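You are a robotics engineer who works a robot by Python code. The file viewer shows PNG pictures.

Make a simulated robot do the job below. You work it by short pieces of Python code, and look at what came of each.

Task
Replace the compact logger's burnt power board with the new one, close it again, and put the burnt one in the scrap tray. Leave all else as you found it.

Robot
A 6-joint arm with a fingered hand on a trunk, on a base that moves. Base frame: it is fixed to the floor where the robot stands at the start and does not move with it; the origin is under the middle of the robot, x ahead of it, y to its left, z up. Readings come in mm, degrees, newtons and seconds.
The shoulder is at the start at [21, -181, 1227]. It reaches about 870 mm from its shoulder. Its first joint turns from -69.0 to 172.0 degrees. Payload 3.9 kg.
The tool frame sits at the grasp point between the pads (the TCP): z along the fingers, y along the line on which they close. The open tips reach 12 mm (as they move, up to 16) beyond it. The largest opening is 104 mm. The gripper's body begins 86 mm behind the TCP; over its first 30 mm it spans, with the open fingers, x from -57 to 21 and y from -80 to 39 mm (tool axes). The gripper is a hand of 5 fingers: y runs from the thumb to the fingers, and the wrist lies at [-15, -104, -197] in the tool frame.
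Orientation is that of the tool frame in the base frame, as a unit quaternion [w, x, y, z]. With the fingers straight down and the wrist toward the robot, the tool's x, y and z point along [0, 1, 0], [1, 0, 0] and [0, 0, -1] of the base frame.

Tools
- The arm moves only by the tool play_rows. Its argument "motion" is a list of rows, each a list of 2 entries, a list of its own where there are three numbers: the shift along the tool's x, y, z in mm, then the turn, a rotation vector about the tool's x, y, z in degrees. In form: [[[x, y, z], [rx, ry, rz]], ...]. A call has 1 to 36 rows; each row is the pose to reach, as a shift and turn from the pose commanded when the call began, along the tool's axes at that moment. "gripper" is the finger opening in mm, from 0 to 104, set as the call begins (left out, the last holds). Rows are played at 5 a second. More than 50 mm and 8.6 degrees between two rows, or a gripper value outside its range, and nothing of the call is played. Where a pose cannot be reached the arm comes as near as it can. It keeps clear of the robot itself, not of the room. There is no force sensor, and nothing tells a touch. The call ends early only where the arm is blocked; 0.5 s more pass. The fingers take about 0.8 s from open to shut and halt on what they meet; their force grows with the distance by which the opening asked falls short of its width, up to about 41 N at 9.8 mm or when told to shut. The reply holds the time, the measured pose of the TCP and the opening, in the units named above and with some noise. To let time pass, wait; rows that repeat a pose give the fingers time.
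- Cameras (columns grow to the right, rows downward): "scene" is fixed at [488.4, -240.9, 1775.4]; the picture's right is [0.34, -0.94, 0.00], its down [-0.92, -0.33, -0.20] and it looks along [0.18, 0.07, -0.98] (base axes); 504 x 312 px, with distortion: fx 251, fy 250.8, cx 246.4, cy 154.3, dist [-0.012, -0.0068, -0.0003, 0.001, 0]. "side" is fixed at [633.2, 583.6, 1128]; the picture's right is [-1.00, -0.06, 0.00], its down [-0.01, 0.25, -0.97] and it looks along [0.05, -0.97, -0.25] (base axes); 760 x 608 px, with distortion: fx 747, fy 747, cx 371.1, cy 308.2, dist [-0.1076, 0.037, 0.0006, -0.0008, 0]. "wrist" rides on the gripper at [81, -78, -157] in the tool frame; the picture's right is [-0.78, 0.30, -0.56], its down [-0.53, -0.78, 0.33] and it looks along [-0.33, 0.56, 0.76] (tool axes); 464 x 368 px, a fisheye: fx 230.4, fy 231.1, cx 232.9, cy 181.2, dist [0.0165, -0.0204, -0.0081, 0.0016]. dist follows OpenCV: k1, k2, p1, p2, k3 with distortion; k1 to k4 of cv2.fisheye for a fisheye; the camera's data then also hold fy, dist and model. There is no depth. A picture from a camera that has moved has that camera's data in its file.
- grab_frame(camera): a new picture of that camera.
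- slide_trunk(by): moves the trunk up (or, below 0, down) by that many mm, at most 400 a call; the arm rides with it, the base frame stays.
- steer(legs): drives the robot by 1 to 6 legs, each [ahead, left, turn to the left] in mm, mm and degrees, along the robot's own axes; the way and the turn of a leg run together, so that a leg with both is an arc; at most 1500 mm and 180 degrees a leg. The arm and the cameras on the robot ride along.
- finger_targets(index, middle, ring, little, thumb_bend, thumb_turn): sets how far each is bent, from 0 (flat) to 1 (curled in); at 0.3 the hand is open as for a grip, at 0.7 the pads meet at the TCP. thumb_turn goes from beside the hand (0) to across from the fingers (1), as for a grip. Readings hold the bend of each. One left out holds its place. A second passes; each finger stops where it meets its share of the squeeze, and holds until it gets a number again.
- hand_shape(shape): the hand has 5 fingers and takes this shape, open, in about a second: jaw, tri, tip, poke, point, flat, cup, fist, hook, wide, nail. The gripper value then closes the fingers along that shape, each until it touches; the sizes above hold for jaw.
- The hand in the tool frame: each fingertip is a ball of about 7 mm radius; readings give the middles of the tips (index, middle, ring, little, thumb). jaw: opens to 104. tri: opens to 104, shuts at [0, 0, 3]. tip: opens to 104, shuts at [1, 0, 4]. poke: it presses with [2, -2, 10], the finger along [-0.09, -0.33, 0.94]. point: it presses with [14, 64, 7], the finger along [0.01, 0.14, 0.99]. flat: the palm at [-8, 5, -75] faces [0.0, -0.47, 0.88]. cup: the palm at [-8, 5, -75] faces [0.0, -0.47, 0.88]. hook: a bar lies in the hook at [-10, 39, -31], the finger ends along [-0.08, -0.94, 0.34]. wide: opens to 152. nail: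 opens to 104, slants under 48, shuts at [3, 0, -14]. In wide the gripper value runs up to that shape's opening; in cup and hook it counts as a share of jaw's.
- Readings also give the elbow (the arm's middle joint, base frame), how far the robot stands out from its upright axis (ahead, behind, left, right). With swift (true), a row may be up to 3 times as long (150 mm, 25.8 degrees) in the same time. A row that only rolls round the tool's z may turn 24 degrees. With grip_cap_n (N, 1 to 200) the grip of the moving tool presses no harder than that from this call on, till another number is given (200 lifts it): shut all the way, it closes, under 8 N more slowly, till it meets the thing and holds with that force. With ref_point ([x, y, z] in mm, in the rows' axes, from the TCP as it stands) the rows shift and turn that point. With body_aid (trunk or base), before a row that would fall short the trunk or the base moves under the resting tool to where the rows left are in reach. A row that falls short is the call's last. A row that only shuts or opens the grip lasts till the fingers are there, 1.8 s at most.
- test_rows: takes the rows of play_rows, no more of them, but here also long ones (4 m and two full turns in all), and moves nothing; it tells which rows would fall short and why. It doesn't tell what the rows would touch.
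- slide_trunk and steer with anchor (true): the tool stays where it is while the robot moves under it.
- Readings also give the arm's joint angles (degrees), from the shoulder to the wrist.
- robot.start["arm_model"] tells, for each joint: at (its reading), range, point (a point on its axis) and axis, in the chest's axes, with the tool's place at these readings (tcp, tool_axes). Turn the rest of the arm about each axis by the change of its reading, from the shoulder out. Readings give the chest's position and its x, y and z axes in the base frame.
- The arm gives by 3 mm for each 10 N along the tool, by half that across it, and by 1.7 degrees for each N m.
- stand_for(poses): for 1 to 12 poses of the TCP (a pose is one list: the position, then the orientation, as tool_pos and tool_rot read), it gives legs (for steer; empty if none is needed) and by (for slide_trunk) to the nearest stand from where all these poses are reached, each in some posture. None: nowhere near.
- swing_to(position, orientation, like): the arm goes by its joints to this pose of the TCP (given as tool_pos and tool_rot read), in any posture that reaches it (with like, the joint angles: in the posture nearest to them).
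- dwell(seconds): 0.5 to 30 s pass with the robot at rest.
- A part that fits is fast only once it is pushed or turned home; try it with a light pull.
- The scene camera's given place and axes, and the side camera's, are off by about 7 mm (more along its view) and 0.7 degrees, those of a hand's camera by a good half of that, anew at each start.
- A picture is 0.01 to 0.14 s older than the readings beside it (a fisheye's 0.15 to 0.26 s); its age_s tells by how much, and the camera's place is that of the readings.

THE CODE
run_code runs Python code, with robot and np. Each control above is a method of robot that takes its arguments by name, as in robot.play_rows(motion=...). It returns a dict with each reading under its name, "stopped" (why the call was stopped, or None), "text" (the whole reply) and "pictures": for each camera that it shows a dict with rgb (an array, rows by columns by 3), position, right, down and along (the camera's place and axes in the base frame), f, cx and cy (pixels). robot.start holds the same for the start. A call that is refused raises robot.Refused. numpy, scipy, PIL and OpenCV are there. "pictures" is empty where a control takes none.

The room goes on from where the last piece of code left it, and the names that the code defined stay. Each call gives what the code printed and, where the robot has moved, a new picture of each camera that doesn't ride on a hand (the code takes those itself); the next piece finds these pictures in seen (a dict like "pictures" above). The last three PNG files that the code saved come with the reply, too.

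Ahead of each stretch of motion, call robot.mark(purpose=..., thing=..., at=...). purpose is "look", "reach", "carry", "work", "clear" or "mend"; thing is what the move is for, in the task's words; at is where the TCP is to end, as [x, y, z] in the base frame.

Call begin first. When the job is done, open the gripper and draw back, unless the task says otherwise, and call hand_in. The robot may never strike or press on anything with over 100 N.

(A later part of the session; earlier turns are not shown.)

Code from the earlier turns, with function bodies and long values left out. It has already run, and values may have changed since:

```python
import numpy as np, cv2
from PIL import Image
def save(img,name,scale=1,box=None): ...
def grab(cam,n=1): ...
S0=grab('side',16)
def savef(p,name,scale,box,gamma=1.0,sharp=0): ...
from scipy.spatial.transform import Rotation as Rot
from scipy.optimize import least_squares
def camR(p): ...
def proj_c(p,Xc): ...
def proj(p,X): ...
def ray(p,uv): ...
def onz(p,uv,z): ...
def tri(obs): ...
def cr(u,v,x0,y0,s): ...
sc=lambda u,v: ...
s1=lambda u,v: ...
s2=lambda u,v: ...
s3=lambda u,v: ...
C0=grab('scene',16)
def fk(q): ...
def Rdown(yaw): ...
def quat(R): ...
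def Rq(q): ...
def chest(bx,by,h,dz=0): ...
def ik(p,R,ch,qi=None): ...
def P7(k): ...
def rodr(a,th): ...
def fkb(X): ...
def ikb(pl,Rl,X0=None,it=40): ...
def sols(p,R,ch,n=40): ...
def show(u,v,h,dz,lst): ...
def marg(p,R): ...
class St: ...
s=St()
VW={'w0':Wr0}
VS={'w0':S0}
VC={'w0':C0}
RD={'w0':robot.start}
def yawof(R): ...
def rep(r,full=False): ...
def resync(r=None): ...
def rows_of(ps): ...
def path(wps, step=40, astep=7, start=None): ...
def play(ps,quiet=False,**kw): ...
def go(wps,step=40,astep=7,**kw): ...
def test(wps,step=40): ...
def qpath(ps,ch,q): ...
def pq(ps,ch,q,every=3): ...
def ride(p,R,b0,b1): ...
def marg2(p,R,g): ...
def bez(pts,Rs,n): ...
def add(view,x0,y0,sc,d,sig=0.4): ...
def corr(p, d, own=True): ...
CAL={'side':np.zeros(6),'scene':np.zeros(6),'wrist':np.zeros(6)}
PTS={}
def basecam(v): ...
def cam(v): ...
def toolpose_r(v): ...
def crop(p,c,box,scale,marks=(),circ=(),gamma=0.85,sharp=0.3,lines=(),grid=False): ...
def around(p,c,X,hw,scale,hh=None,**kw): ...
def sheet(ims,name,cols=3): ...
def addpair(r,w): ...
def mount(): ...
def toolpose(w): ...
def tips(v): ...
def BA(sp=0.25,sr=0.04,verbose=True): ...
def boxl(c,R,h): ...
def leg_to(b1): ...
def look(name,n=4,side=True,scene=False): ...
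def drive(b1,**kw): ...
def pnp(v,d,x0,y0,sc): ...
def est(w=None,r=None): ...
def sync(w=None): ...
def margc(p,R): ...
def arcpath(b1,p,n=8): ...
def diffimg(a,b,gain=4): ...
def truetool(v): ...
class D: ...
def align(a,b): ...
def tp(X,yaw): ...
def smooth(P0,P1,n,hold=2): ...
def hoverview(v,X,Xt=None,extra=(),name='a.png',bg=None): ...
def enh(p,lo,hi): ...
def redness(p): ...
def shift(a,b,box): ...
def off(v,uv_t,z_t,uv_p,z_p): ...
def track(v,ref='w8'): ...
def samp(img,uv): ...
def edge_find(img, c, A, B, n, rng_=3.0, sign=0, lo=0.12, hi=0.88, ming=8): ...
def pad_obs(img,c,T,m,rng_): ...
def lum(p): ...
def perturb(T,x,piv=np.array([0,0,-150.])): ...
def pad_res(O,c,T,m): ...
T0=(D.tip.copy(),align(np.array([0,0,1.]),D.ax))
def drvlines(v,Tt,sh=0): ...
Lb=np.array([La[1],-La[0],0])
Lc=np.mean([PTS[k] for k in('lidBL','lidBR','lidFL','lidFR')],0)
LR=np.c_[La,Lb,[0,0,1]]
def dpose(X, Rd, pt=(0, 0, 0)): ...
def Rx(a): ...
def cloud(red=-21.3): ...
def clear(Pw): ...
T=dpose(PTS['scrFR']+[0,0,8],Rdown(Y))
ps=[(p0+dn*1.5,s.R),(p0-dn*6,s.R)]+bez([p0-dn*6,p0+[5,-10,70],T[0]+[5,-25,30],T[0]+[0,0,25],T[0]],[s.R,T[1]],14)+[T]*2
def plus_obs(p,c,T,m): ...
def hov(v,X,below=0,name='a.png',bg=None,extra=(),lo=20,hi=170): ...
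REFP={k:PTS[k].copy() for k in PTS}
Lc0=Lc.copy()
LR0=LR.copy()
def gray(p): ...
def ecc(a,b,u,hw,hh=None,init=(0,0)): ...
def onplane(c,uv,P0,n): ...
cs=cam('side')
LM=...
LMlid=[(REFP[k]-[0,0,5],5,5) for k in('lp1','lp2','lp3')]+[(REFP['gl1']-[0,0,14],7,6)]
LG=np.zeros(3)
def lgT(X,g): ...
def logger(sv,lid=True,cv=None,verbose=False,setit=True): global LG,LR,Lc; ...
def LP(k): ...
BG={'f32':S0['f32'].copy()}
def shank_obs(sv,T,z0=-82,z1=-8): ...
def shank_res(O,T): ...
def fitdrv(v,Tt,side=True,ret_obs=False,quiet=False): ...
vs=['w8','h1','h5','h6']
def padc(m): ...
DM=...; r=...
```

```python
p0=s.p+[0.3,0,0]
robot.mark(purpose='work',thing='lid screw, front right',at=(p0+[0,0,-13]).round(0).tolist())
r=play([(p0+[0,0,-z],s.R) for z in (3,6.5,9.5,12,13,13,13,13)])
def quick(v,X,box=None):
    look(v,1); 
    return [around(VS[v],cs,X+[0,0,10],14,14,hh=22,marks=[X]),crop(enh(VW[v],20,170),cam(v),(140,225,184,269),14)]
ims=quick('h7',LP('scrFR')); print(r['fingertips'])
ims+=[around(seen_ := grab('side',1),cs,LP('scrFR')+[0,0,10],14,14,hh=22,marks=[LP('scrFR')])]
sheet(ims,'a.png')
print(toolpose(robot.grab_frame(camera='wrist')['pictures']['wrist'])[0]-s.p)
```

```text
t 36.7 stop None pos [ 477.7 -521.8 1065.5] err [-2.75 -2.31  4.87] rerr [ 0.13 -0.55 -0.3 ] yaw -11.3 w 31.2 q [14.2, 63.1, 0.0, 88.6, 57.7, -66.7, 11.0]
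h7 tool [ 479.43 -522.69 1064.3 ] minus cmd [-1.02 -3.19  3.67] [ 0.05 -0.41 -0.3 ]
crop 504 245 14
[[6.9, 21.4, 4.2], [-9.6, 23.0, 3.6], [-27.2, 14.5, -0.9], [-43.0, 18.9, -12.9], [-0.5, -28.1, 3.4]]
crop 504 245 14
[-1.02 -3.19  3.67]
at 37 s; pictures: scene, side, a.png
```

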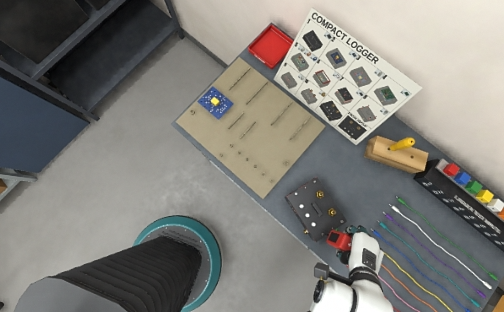

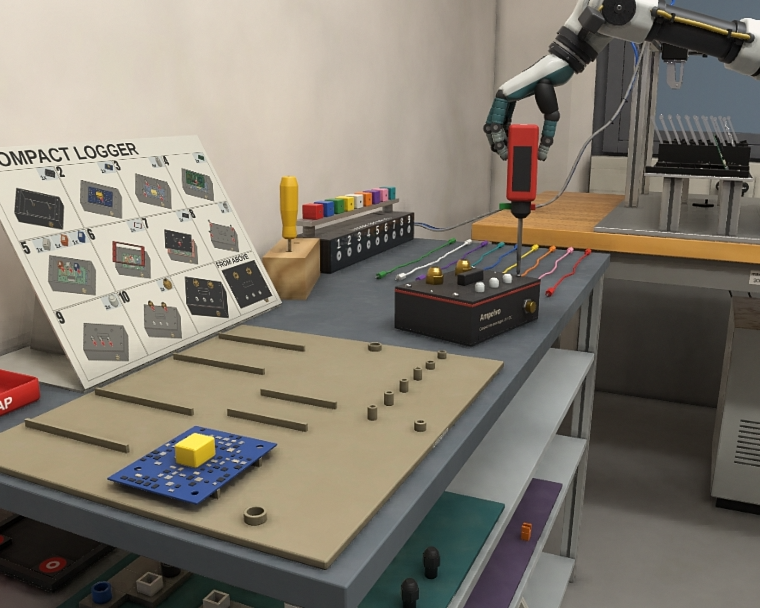

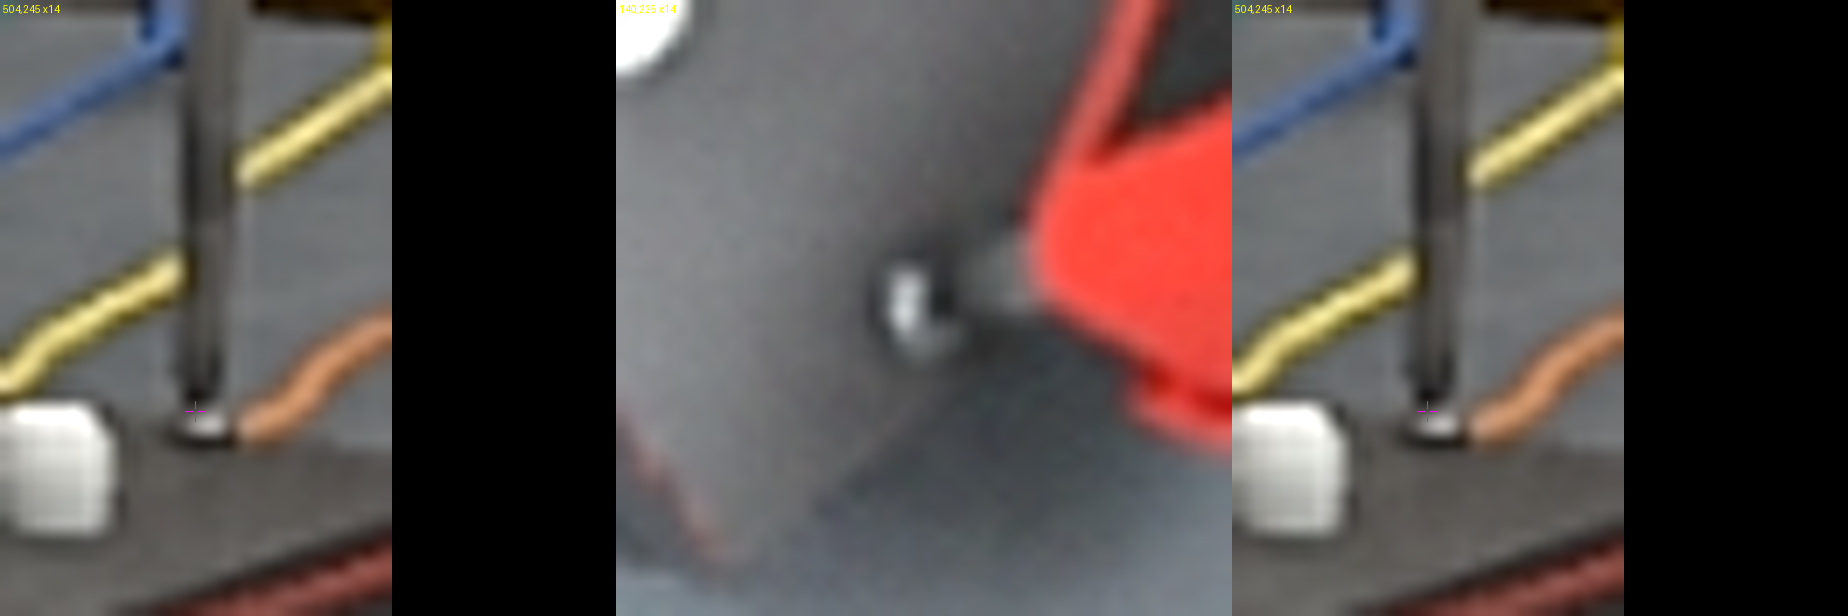

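```python
r=robot.dwell(seconds=1.0); rep(r); print(r['fingertips'])
ims=quick('h8',LP('scrFR'))
ims+=[crop(VS['h8'],cs,(485,110,555,285),3.5)]
sheet(ims,'a.png')
```

```text
t 37.7 stop None pos [ 477.7 -521.6 1065.4] err [-2.75 -2.11  4.77] rerr [ 0.13 -0.55 -0.3 ] yaw -11.3 w 31.2 q [14.1, 63.2, 0.0, 88.7, 57.7, -66.7, 11.1]
[[6.9, 21.4, 4.2], [-9.6, 23.0, 3.6], [-27.2, 14.5, -0.9], [-43.0, 18.9, -12.9], [-0.5, -28.1, 3.4]]
h8 tool [ 479.32 -522.42 1064.25] minus cmd [-1.13 -2.93  3.62] [ 0.06 -0.41 -0.3 ]
crop 504 245 14
at 38 s; pictures: scene, side, a.png
```

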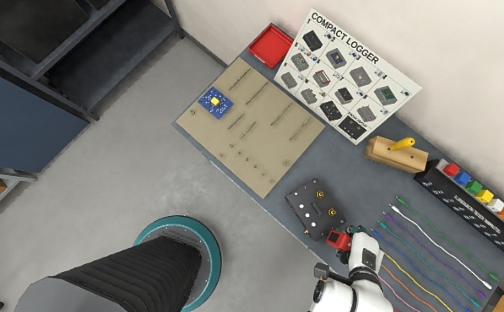

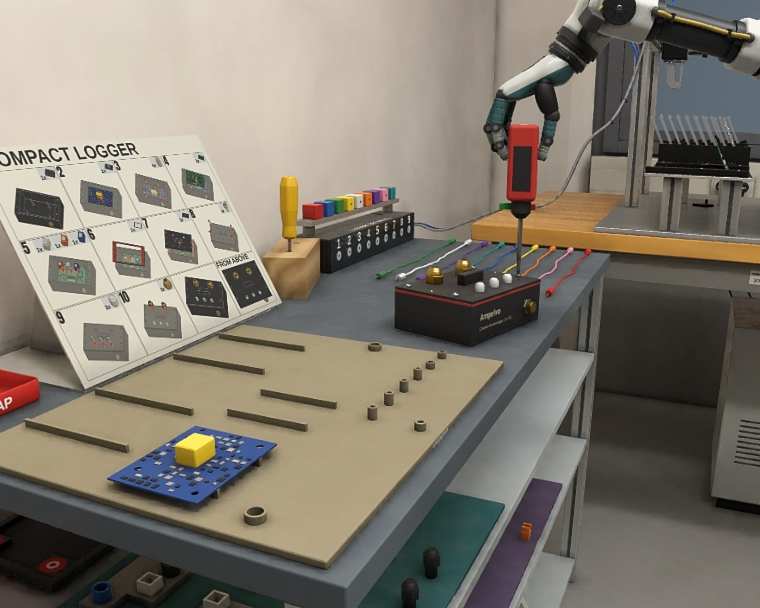

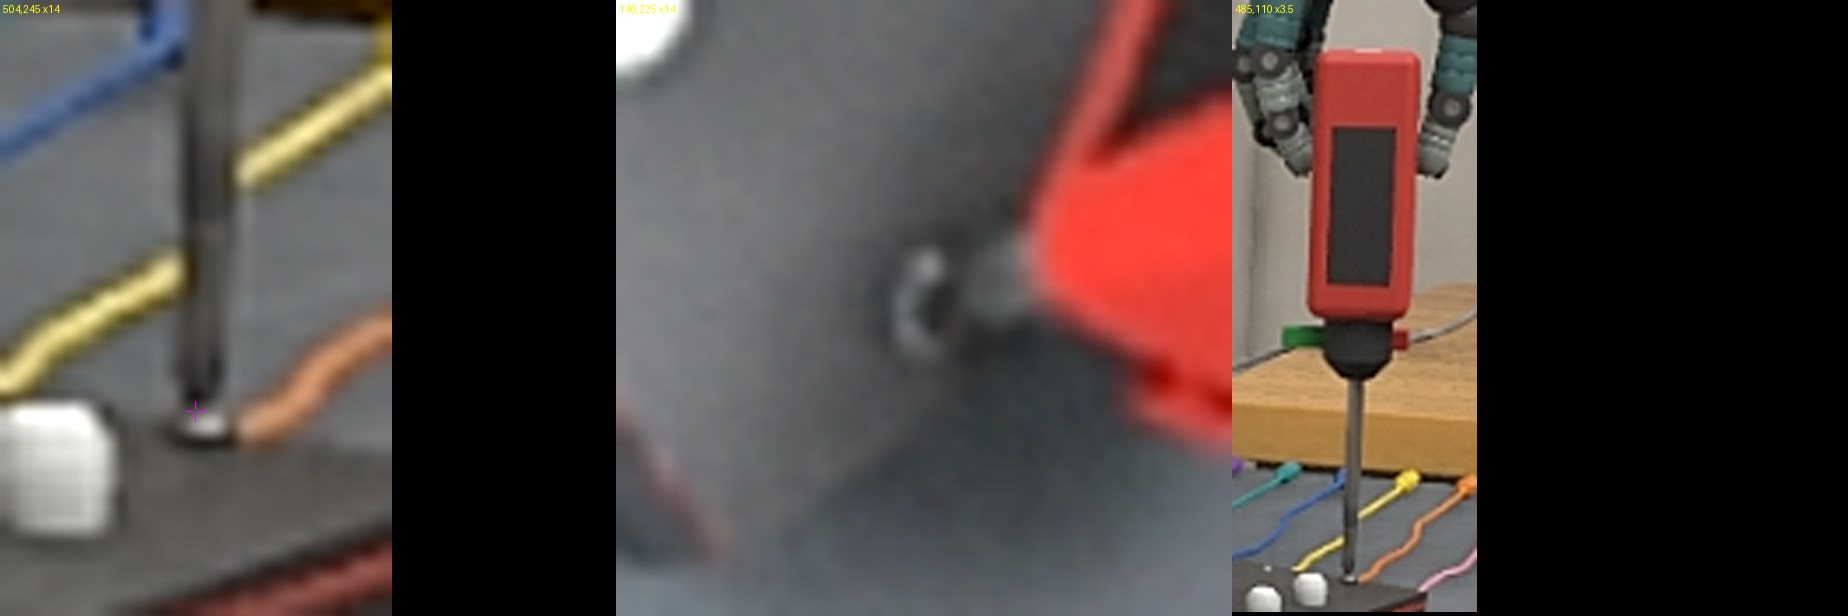

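```python
look('h8',8)
for v,X in (('h2',REFP['scrBR']),('h3',REFP['scrBR']),('h4',REFP['scrBR']),('h8',LP('scrFR'))):
    Tt=T0 if v!='h4' else (T0[0],T0[1]@Rot.from_euler('z',-10,degrees=True).as_matrix())
    try:
        Tt,sh=fitdrv(v,Tt); Tt,sh=fitdrv(v,Tt,quiet=True); p,R=toolpose(v); print('   tip-screw',p+R@Tt[0]+sh-X,'axis',np.degrees((R@Tt[1])[:2,2]))
    except Exception as e: print(v,e)
sheet([around(VS[v],cs,X,10,22) for v,X in (('h2',REFP['scrBR']),('h3',REFP['scrBR']),('h4',REFP['scrBR']),('h8',LP('scrFR')),('h6',LP('scrFR')))]+[crop(enh(VW['h8'],20,150),cam('h8'),(152,236,172,256),22)],'a.png')
```

```text
h8 tool [ 479.24 -522.38 1064.3 ] minus cmd [-1.21 -2.88  3.68] [ 0.07 -0.42 -0.3 ]
h2 tip [ -2.35  -1.72 180.2 ] rot [-0.27 -1.12 -1.01] shift [ 0.82  0.17 -1.78] rms 0.08 0.09 0.19 43 plus [-0.07 -0.01] tip px [162.79 245.39]
   tip-screw [ 0.24 -2.99 -2.16] axis [ 0.19 -0.82]
h3 tip [ -1.64  -0.54 179.48] rot [-0.69 -1.05 -1.62] shift [ 1.25  0.19 -0.02] rms 0.12 0.10 0.21 44 plus [-0.02  0.08] tip px [162.83 244.43]
   tip-screw [ 0.35 -0.1  -2.99] axis [ 0.22 -0.36]
h4 tip [ -2.13  -3.32 180.31] rot [  0.28  -0.32 -11.33] shift [3.12 0.2  0.36] rms 0.13 0.15 0.32 41 plus [0.04 0.13] tip px [162.22 246.28]
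   tip-screw [-0.35 -1.17 -3.28] axis [-0.17  0.29]
h8 tip [ -2.    -4.14 180.29] rot [ 0.19 -1.08 -0.64] shift [0.56 0.24 0.02] rms 0.14 0.11 0.21 44 plus [-0.02  0.1 ] tip px [161.93 246.73]
   tip-screw [-0.37 -2.35 -2.32] axis [0.06 0.73]
crop 461 256 22
crop 461 256 22
crop 461 256 22
crop 507 264 22
crop 507 264 22
at 38 s; pictures: a.png
```

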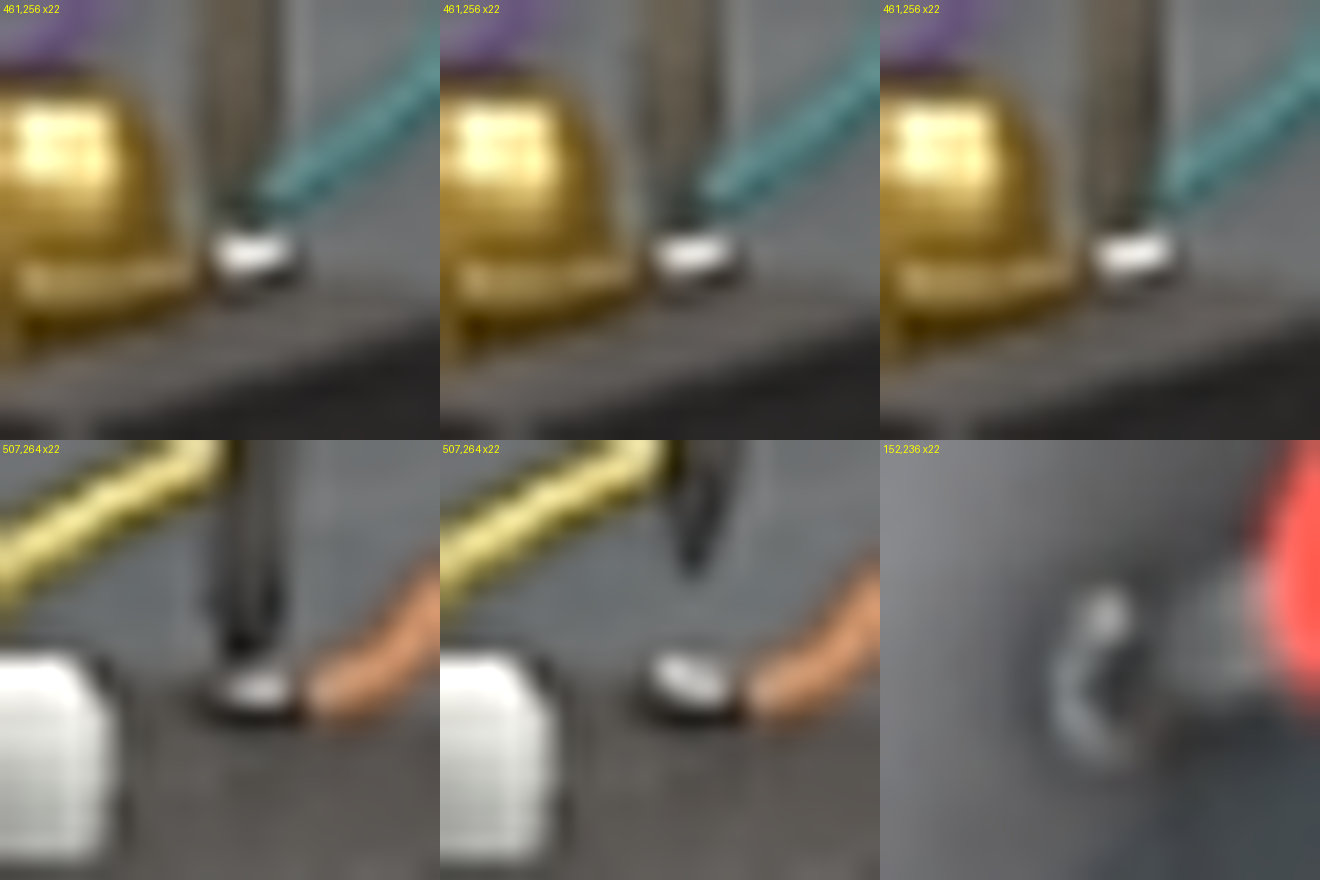

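```python
p0=s.p.copy()
robot.mark(purpose='work',thing='lid screw, front right',at=(p0+[0,0,-2.5]).round(0).tolist())
r=play([(p0+[0,0,-z],s.R) for z in (1.5,2.5,2.5,2.5,2.5)]); print(r['fingertips'])
ims=quick('h9',LP('scrFR'))
ims+=[crop(VS['h9'],cs,(485,110,555,285),3.5)]
sheet(ims,'a.png')
print(toolpose(robot.grab_frame(camera='wrist')['pictures']['wrist'])[0]-s.p)
```

```text
t 38.8 stop None pos [ 478.6 -521.1 1065. ] err [-1.85 -1.61  6.87] rerr [ 0.04 -0.63 -0.21] yaw -11.2 w 31.0 q [14.0, 63.1, 0.0, 88.7, 57.6, -66.4, 11.0]
[[7.7, 22.7, 4.9], [-9.6, 23.0, 3.6], [-27.2, 14.5, -0.9], [-43.0, 18.9, -12.9], [1.0, -28.0, 2.6]]
h9 tool [ 478.86 -521.21 1065.8 ] minus cmd [-1.59 -1.72  7.67] [-0.12 -0.63 -0.2 ]
crop 504 245 14
[-1.66 -1.56  8.09]
at 40 s; pictures: scene, side, a.png
```

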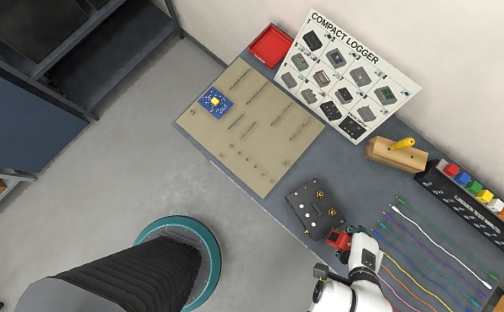

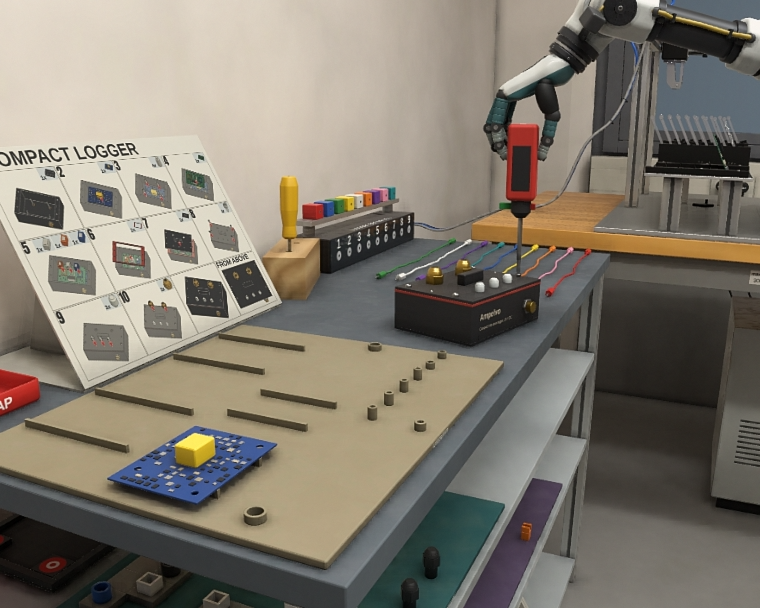

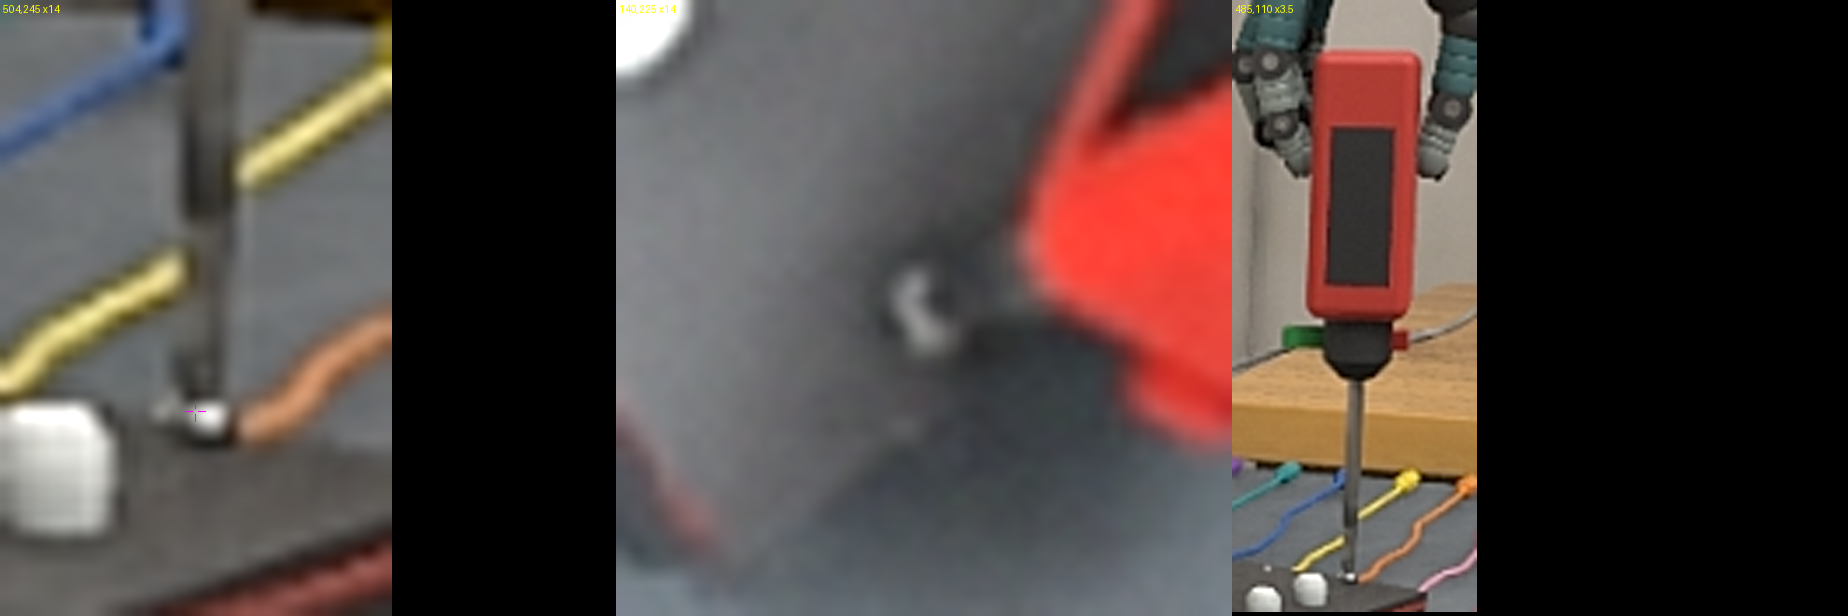

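```python
def camz():
    w=robot.grab_frame(camera='wrist')['pictures']['wrist']; return toolpose(w)[0]
print(camz()-s.p)
p0=s.p.copy()
robot.mark(purpose='work',thing='lid screw, front right',at=(p0+[0,0,10]).round(0).tolist())
r=play([(p0+[0,0,z],s.R) for z in (1,1.5,2,2.3,2.6,3)]); print(r['fingertips'])
sv=r['pictures'].get('side') if r.get('pictures') else None
print(r['pictures'].keys() if r.get('pictures') else None)
ims=quick('h10',LP('scrFR'))
sheet(ims,'a.png'); print(camz()-s.p)
```

```text
[-3.18 -1.85  9.37]
t 43.8 stop None pos [ 479.5 -519.1 1069.3] err [-0.95  0.39  8.17] rerr [ 0.04 -0.63 -0.21] yaw -11.2 w 31.6 q [14.4, 63.2, 0.0, 88.8, 57.6, -66.8, 11.1]
[[5.0, 22.9, 4.3], [-10.8, 23.6, 4.5], [-27.2, 14.5, -0.9], [-43.0, 18.9, -12.9], [-0.3, -28.1, 3.3]]
None
h10 tool [ 478.8  -520.69 1067.62] minus cmd [-1.65 -1.2   6.49] [-0.04 -0.6  -0.27]
crop 504 245 14
[-1.78 -0.84  6.49]
at 45 s; pictures: scene, side, a.png
```

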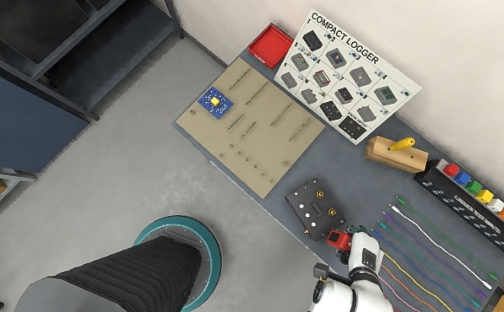

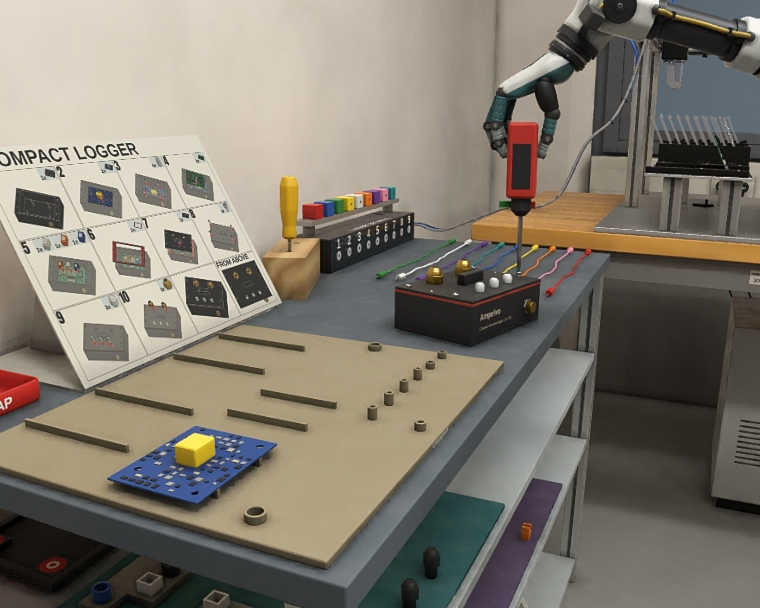

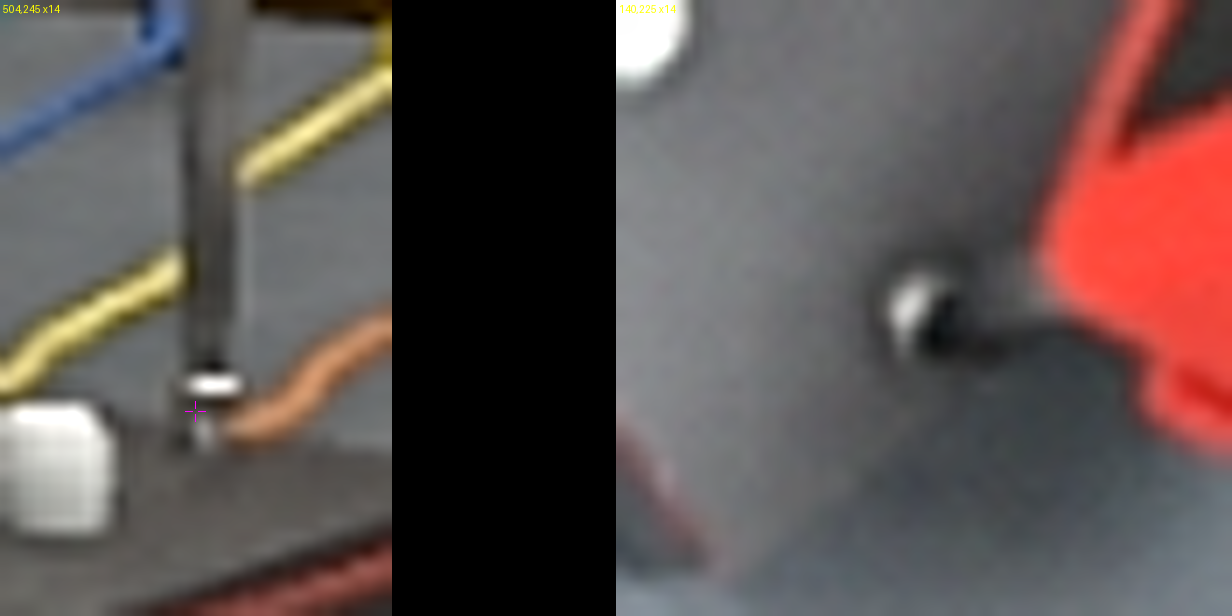

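```python
print(camz()-s.p)
sv=grab('side',1)
r=robot.dwell(seconds=0.6); rep(r)
sv2=grab('side',1); print(camz()-s.p)
X=LP('scrFR')
sheet([around(v,cs,X+[0,0,6],10,22,hh=14,marks=[X]) for v in (VS['h10'],sv,sv2)],'a.png')
```

```text
[-1.78 -0.87  6.5 ]
t 48.0 stop None pos [ 479.3 -518.8 1069.4] err [-1.15  0.69  8.27] rerr [ 0.04 -0.63 -0.21] yaw -11.2 w 31.6 q [14.3, 63.2, 0.0, 88.9, 57.7, -66.8, 11.2]
[-1.78 -0.87  6.5 ]
crop 508 256 22
crop 508 256 22
crop 508 256 22
at 48 s; pictures: scene, side, a.png
```

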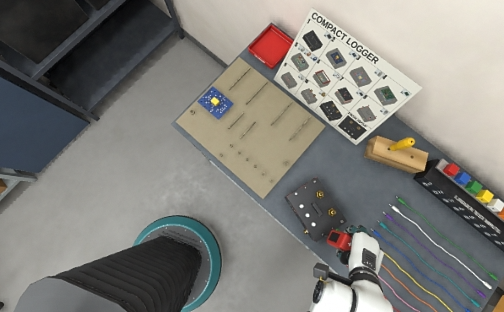

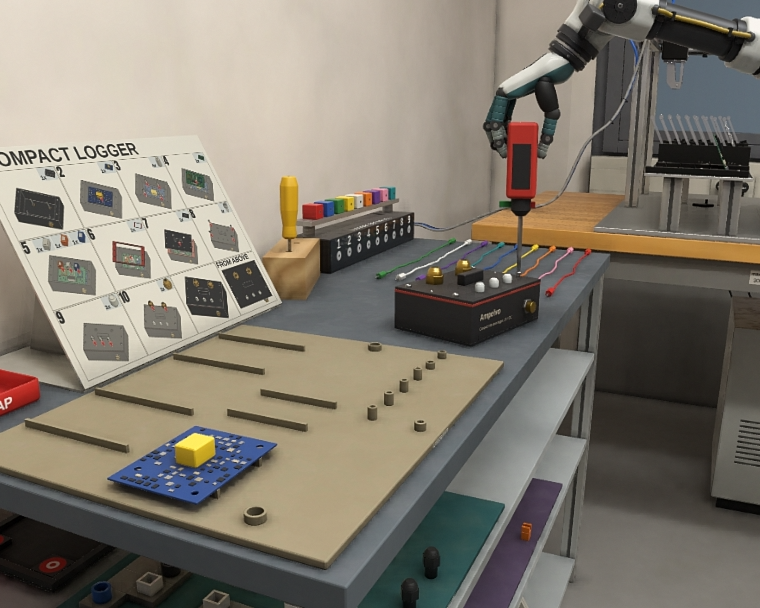

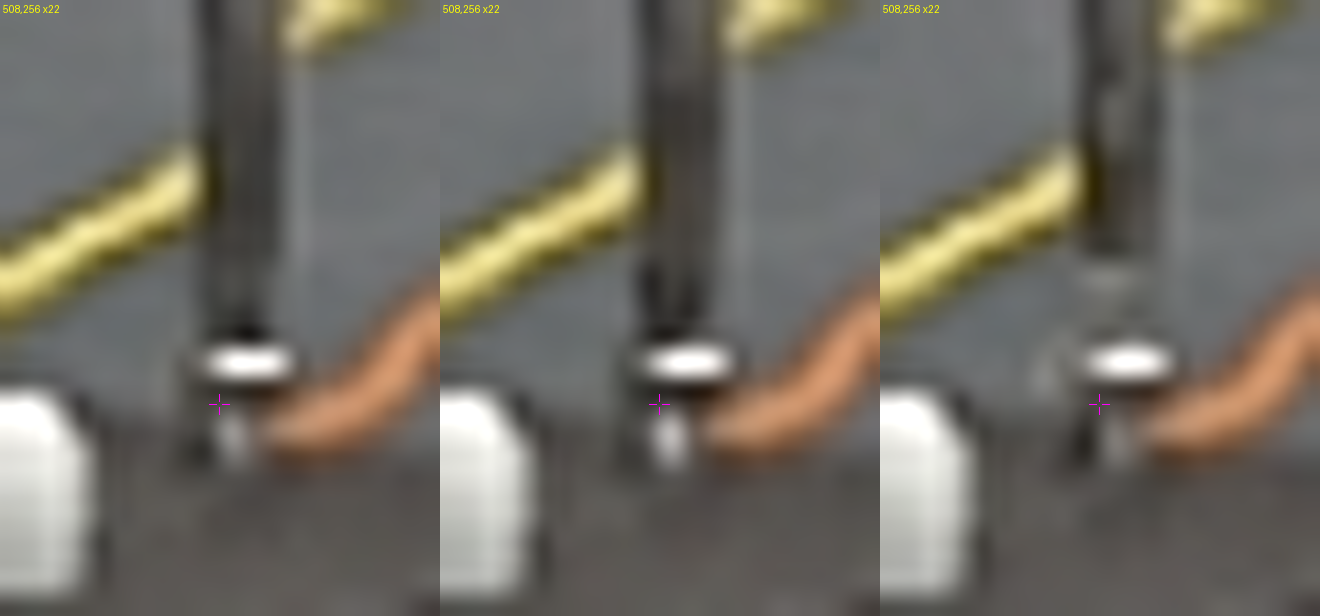

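```python
p0=s.p.copy()
robot.mark(purpose='carry',thing='lid screw, front right',at=(p0+[0,0,40]).round(0).tolist())
r=play([(p0+[0,0,z],s.R) for z in (4,8,12,17,24,33,40,40)]); print(r['fingertips'])
look('h11',6); X=LP('scrFR')
D.T,sh=fitdrv('h11',D.T); p,R=toolpose('h11'); t=p+R@D.T[0]+sh; print(t)
sheet([around(VS['h11'],cs,X+[0,0,20],14,16,hh=24,marks=[X,t]),around(diffimg(VS['h11'],S0),cs,X+[0,0,20],14,16,hh=24,marks=[X,t],sharp=0),crop(enh(VW['h11'],20,170),cam('h11'),(140,222,176,270),16)],'a.png')
logger(VS['h11'])
```

```text
t 50.5 stop None pos [ 480.7 -519.1 1101.5] err [0.25 0.39 0.37] rerr [ 0.16 -0.23 -0.21] yaw -11.2 w 31.2 q [16.7, 66.1, 0.0, 90.7, 60.2, -70.3, 12.5]
[[6.6, 22.6, 3.9], [-10.5, 22.7, 4.3], [-27.2, 14.5, -0.9], [-43.0, 18.9, -12.9], [-0.1, -28.4, 2.0]]
h11 tool [ 478.85 -520.82 1101.48] minus cmd [-1.6  -1.33  0.35] [ 0.21 -0.45 -0.18]
h11 tip [ -4.26  -5.53 181.01] rot [ 0.72 -1.63 -0.08] shift [1.31 0.24 0.33] rms 0.11 0.11 0.18 45 plus [ 0.02 -0.02] tip px [162.64 248.2 ]
[ 475.43 -517.68  920.75]
crop 504 237 16
crop 504 237 16
logger moved [-0.86  0.27 -0.47] sd [0.07 0.23 0.07] n 13 rms 0.12056495943588455
at 51 s; pictures: scene, side, a.png
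```

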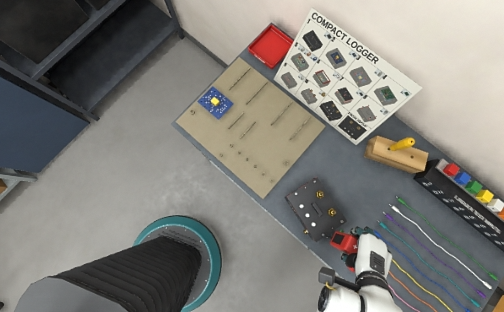

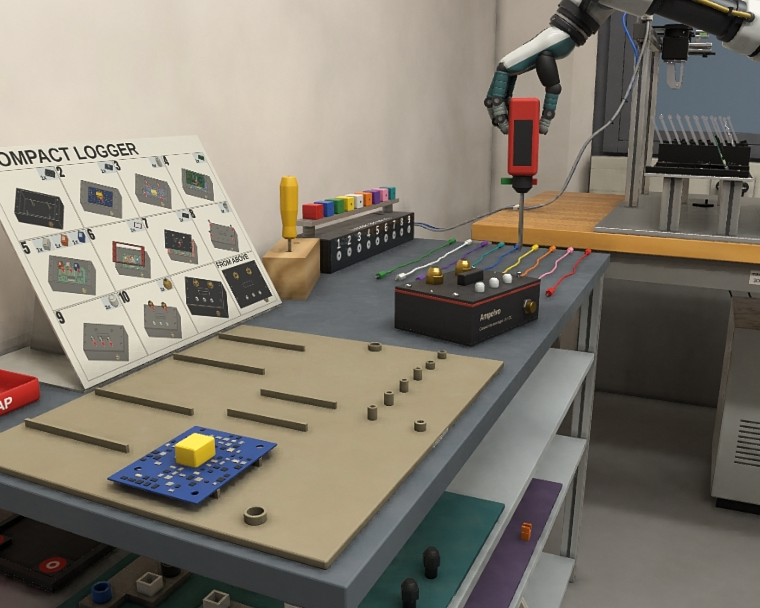

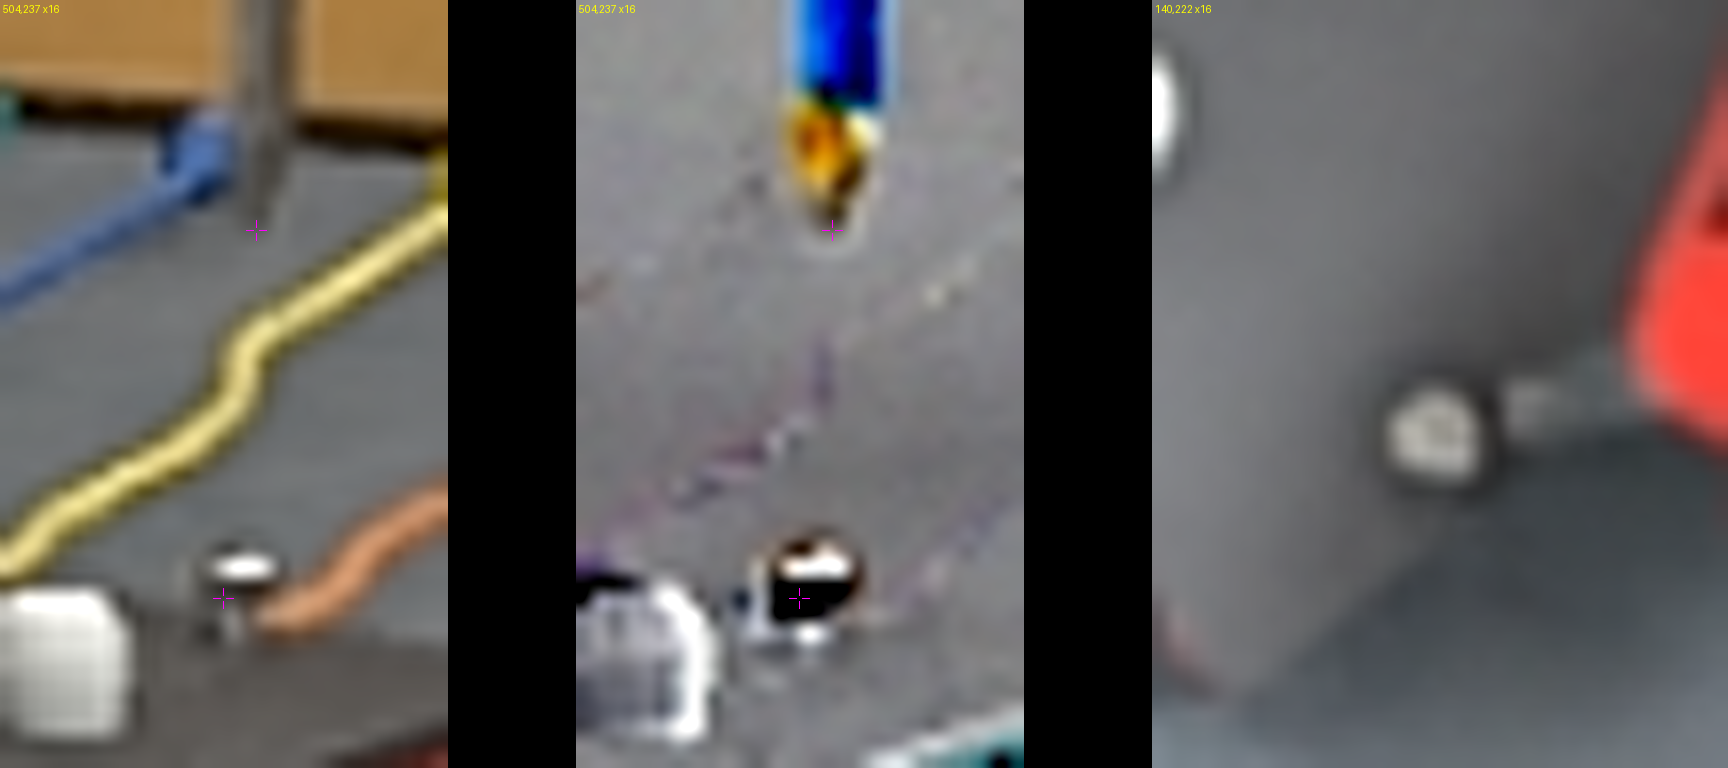

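```python
def tohover(k,h=7,yaw=-15,n=5,up=12,X=None):
    X=LP(k) if X is None else X
    sync(); T=dpose(X+[0,0,h],Rdown(yaw))
    zt=max(s.p[2],T[0][2]+up)
    ps=bez([s.p,np.r_[s.p[:2]*.7+T[0][:2]*.3,zt],np.r_[T[0][:2],zt],T[0]],[s.R,T[1]],n)+[T]*2
    return ps
ps=tohover('scrBR',n=6)
robot.mark(purpose='reach',thing='lid screw, back right',at=ps[-1][0].round(0).tolist())
r=play(ps); look('h12',8); logger(VS['h12']); hov('h12',LP('scrBR'))
```

```text
t 52.5 stop None pos [ 542.3 -568.  1075.7] err [-1.33 -1.9   1.21] rerr [-0.17  0.46  0.29] yaw -14.8 w 31.0 q [44.4, 46.4, 0.0, 59.7, 39.7, -73.9, -7.5]
h12 tool [ 540.71 -566.95 1075.05] minus cmd [-2.92 -0.85  0.57] [-0.16  0.51  0.28]
logger moved [-0.88  0.24 -0.46] sd [0.07 0.23 0.07] n 13 rms 0.11120051966004936
h12 tip [ -2.8   -4.24 181.93] rot [ 0.48 -1.02 -0.39] shift [ 2.18  0.11 -0.06] rms 0.12 0.11 0.43 37 plus [0.01 0.14] tip px [162.   246.99]
h12 tip [ -2.8   -4.24 181.93] rot [ 0.48 -1.02 -0.39] shift [ 2.17  0.11 -0.06] rms 0.12 0.11 0.43 37 plus [0.01 0.14] tip px [162.   246.99]
tip (side-corrected) [ 539.99 -564.55  893.03] minus target [-0.74 -0.14  6.66]
crop 145 231 22
crop 458 239 16
crop 458 239 16
at 53 s; pictures: scene, side, a.png
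```

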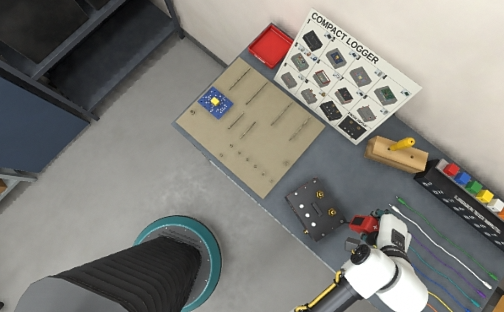

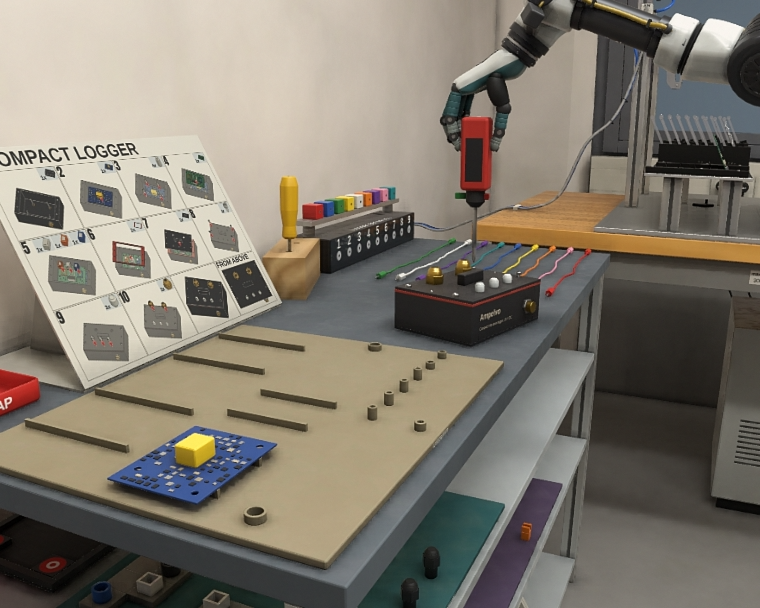

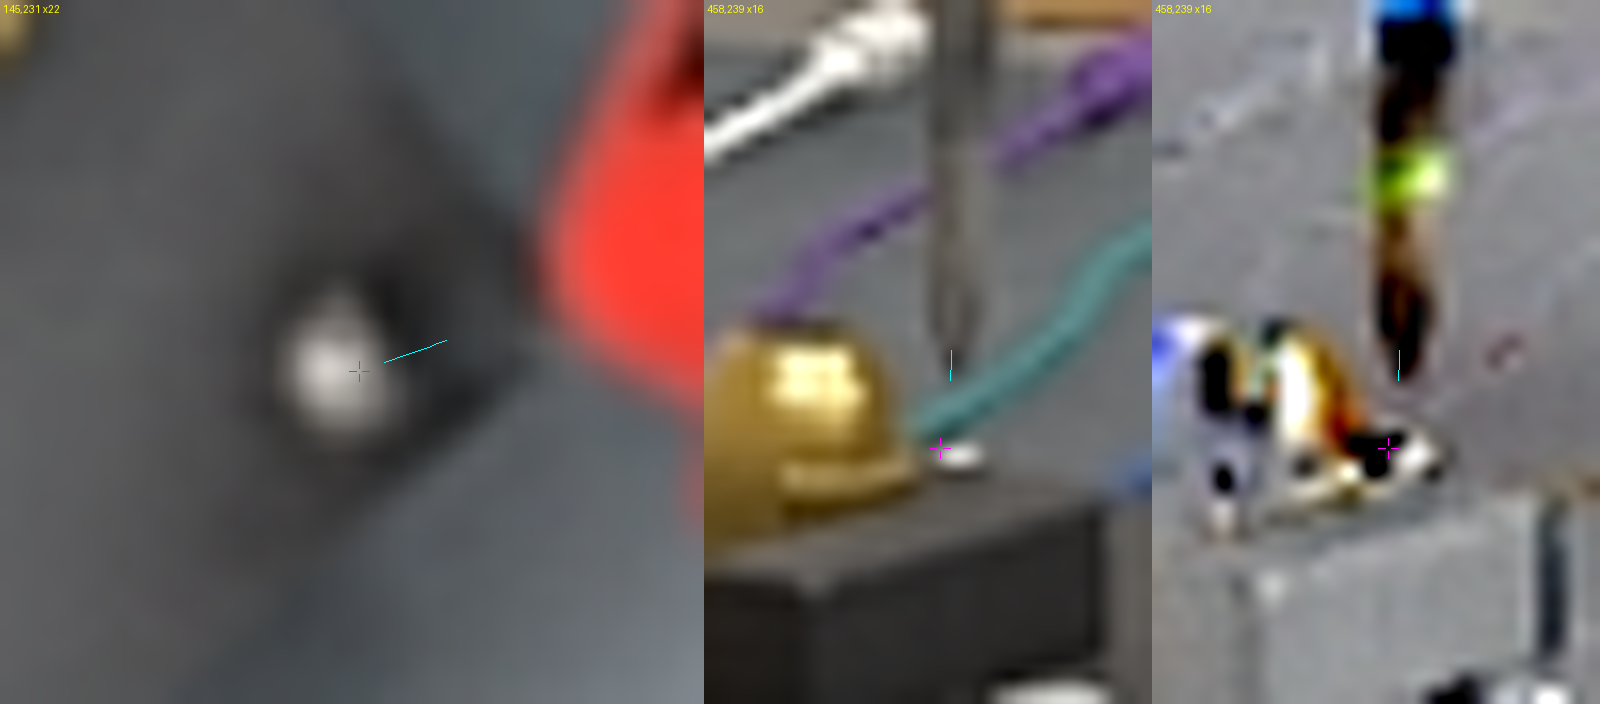

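```python
def unscrew(k,dxy,gap,nm):
    p0=s.p+np.r_[dxy,0]; d=gap+3.0
    zs=[-gap*.45,-gap-0.5,-d-2,-d-5,-d-7.3,-d-7.3,-d-7.3,-d-7.3]+[-d-7.3+0.2*i for i in range(1,17)]
    robot.mark(purpose='work',thing='lid screw, '+nm,at=(p0+[0,0,-d]).round(0).tolist())
    r=play([(p0+[0,0,z],s.R) for z in zs]); z1=r['tool_pos'][2]
    robot.mark(purpose='clear',thing='lid screw, '+nm,at=(p0+[0,0,15]).round(0).tolist())
    r=play([(p0+[0,0,z],s.R) for z in (-d,-d+4,-d+6.5,-d+10,-d+15,-d+21,-d+25)])
    print('rise by reading',z1-(r['tool_pos'][2]-25))
unscrew('scrBR',[0.4,0.3],6.66,'back right')
look('h13',4); X=LP('scrBR')
def after(v,X):
    D.T,sh=fitdrv(v,D.T); p,R=toolpose(v); t=p+R@D.T[0]+sh; print(t-X)
    sheet([around(VS[v],cs,X+[0,0,14],14,16,hh=20,marks=[X,t]),around(diffimg(VS[v],S0),cs,X+[0,0,14],14,16,hh=20,marks=[X,t],sharp=0),crop(enh(VW[v],20,170),cam(v),(140,226,176,266),16)],'a.png')
    logger(VS[v])
after('h13',X)
```

```text
t 57.8 stop None pos [ 543.4 -567.1 1065.7] err [-0.63 -1.3   4.97] rerr [-0.17  0.47  0.13] yaw -15.0 w 30.9 q [44.6, 45.6, 0.0, 58.0, 39.2, -72.4, -8.3]
t 59.7 stop None pos [ 545.5 -565.4 1089.5] err [ 1.47  0.4  -0.33] rerr [-0.26  0.4   0.13] yaw -15.0 w 30.8 q [46.2, 46.3, 0.0, 60.0, 38.9, -75.7, -7.4]
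rise by reading 1.2000000000000455
h13 tool [ 544.5  -566.81 1088.97] minus cmd [ 0.47 -1.02 -0.86] [-0.17  0.42  0.16]
h13 tip [ -4.23  -5.65 180.88] rot [ 0.73 -1.57  0.82] shift [ 1.29  0.01 -0.59] rms 0.10 0.09 0.26 41 plus [-0.01  0.03] tip px [162.64 248.17]
[ 0.72 -1.16 21.06]
crop 459 238 16
crop 459 238 16
logger moved [-0.86  0.34 -0.47] sd [0.07 0.22 0.06] n 13 rms 0.12238364886585247
at 60 s; pictures: scene, side, a.png
```

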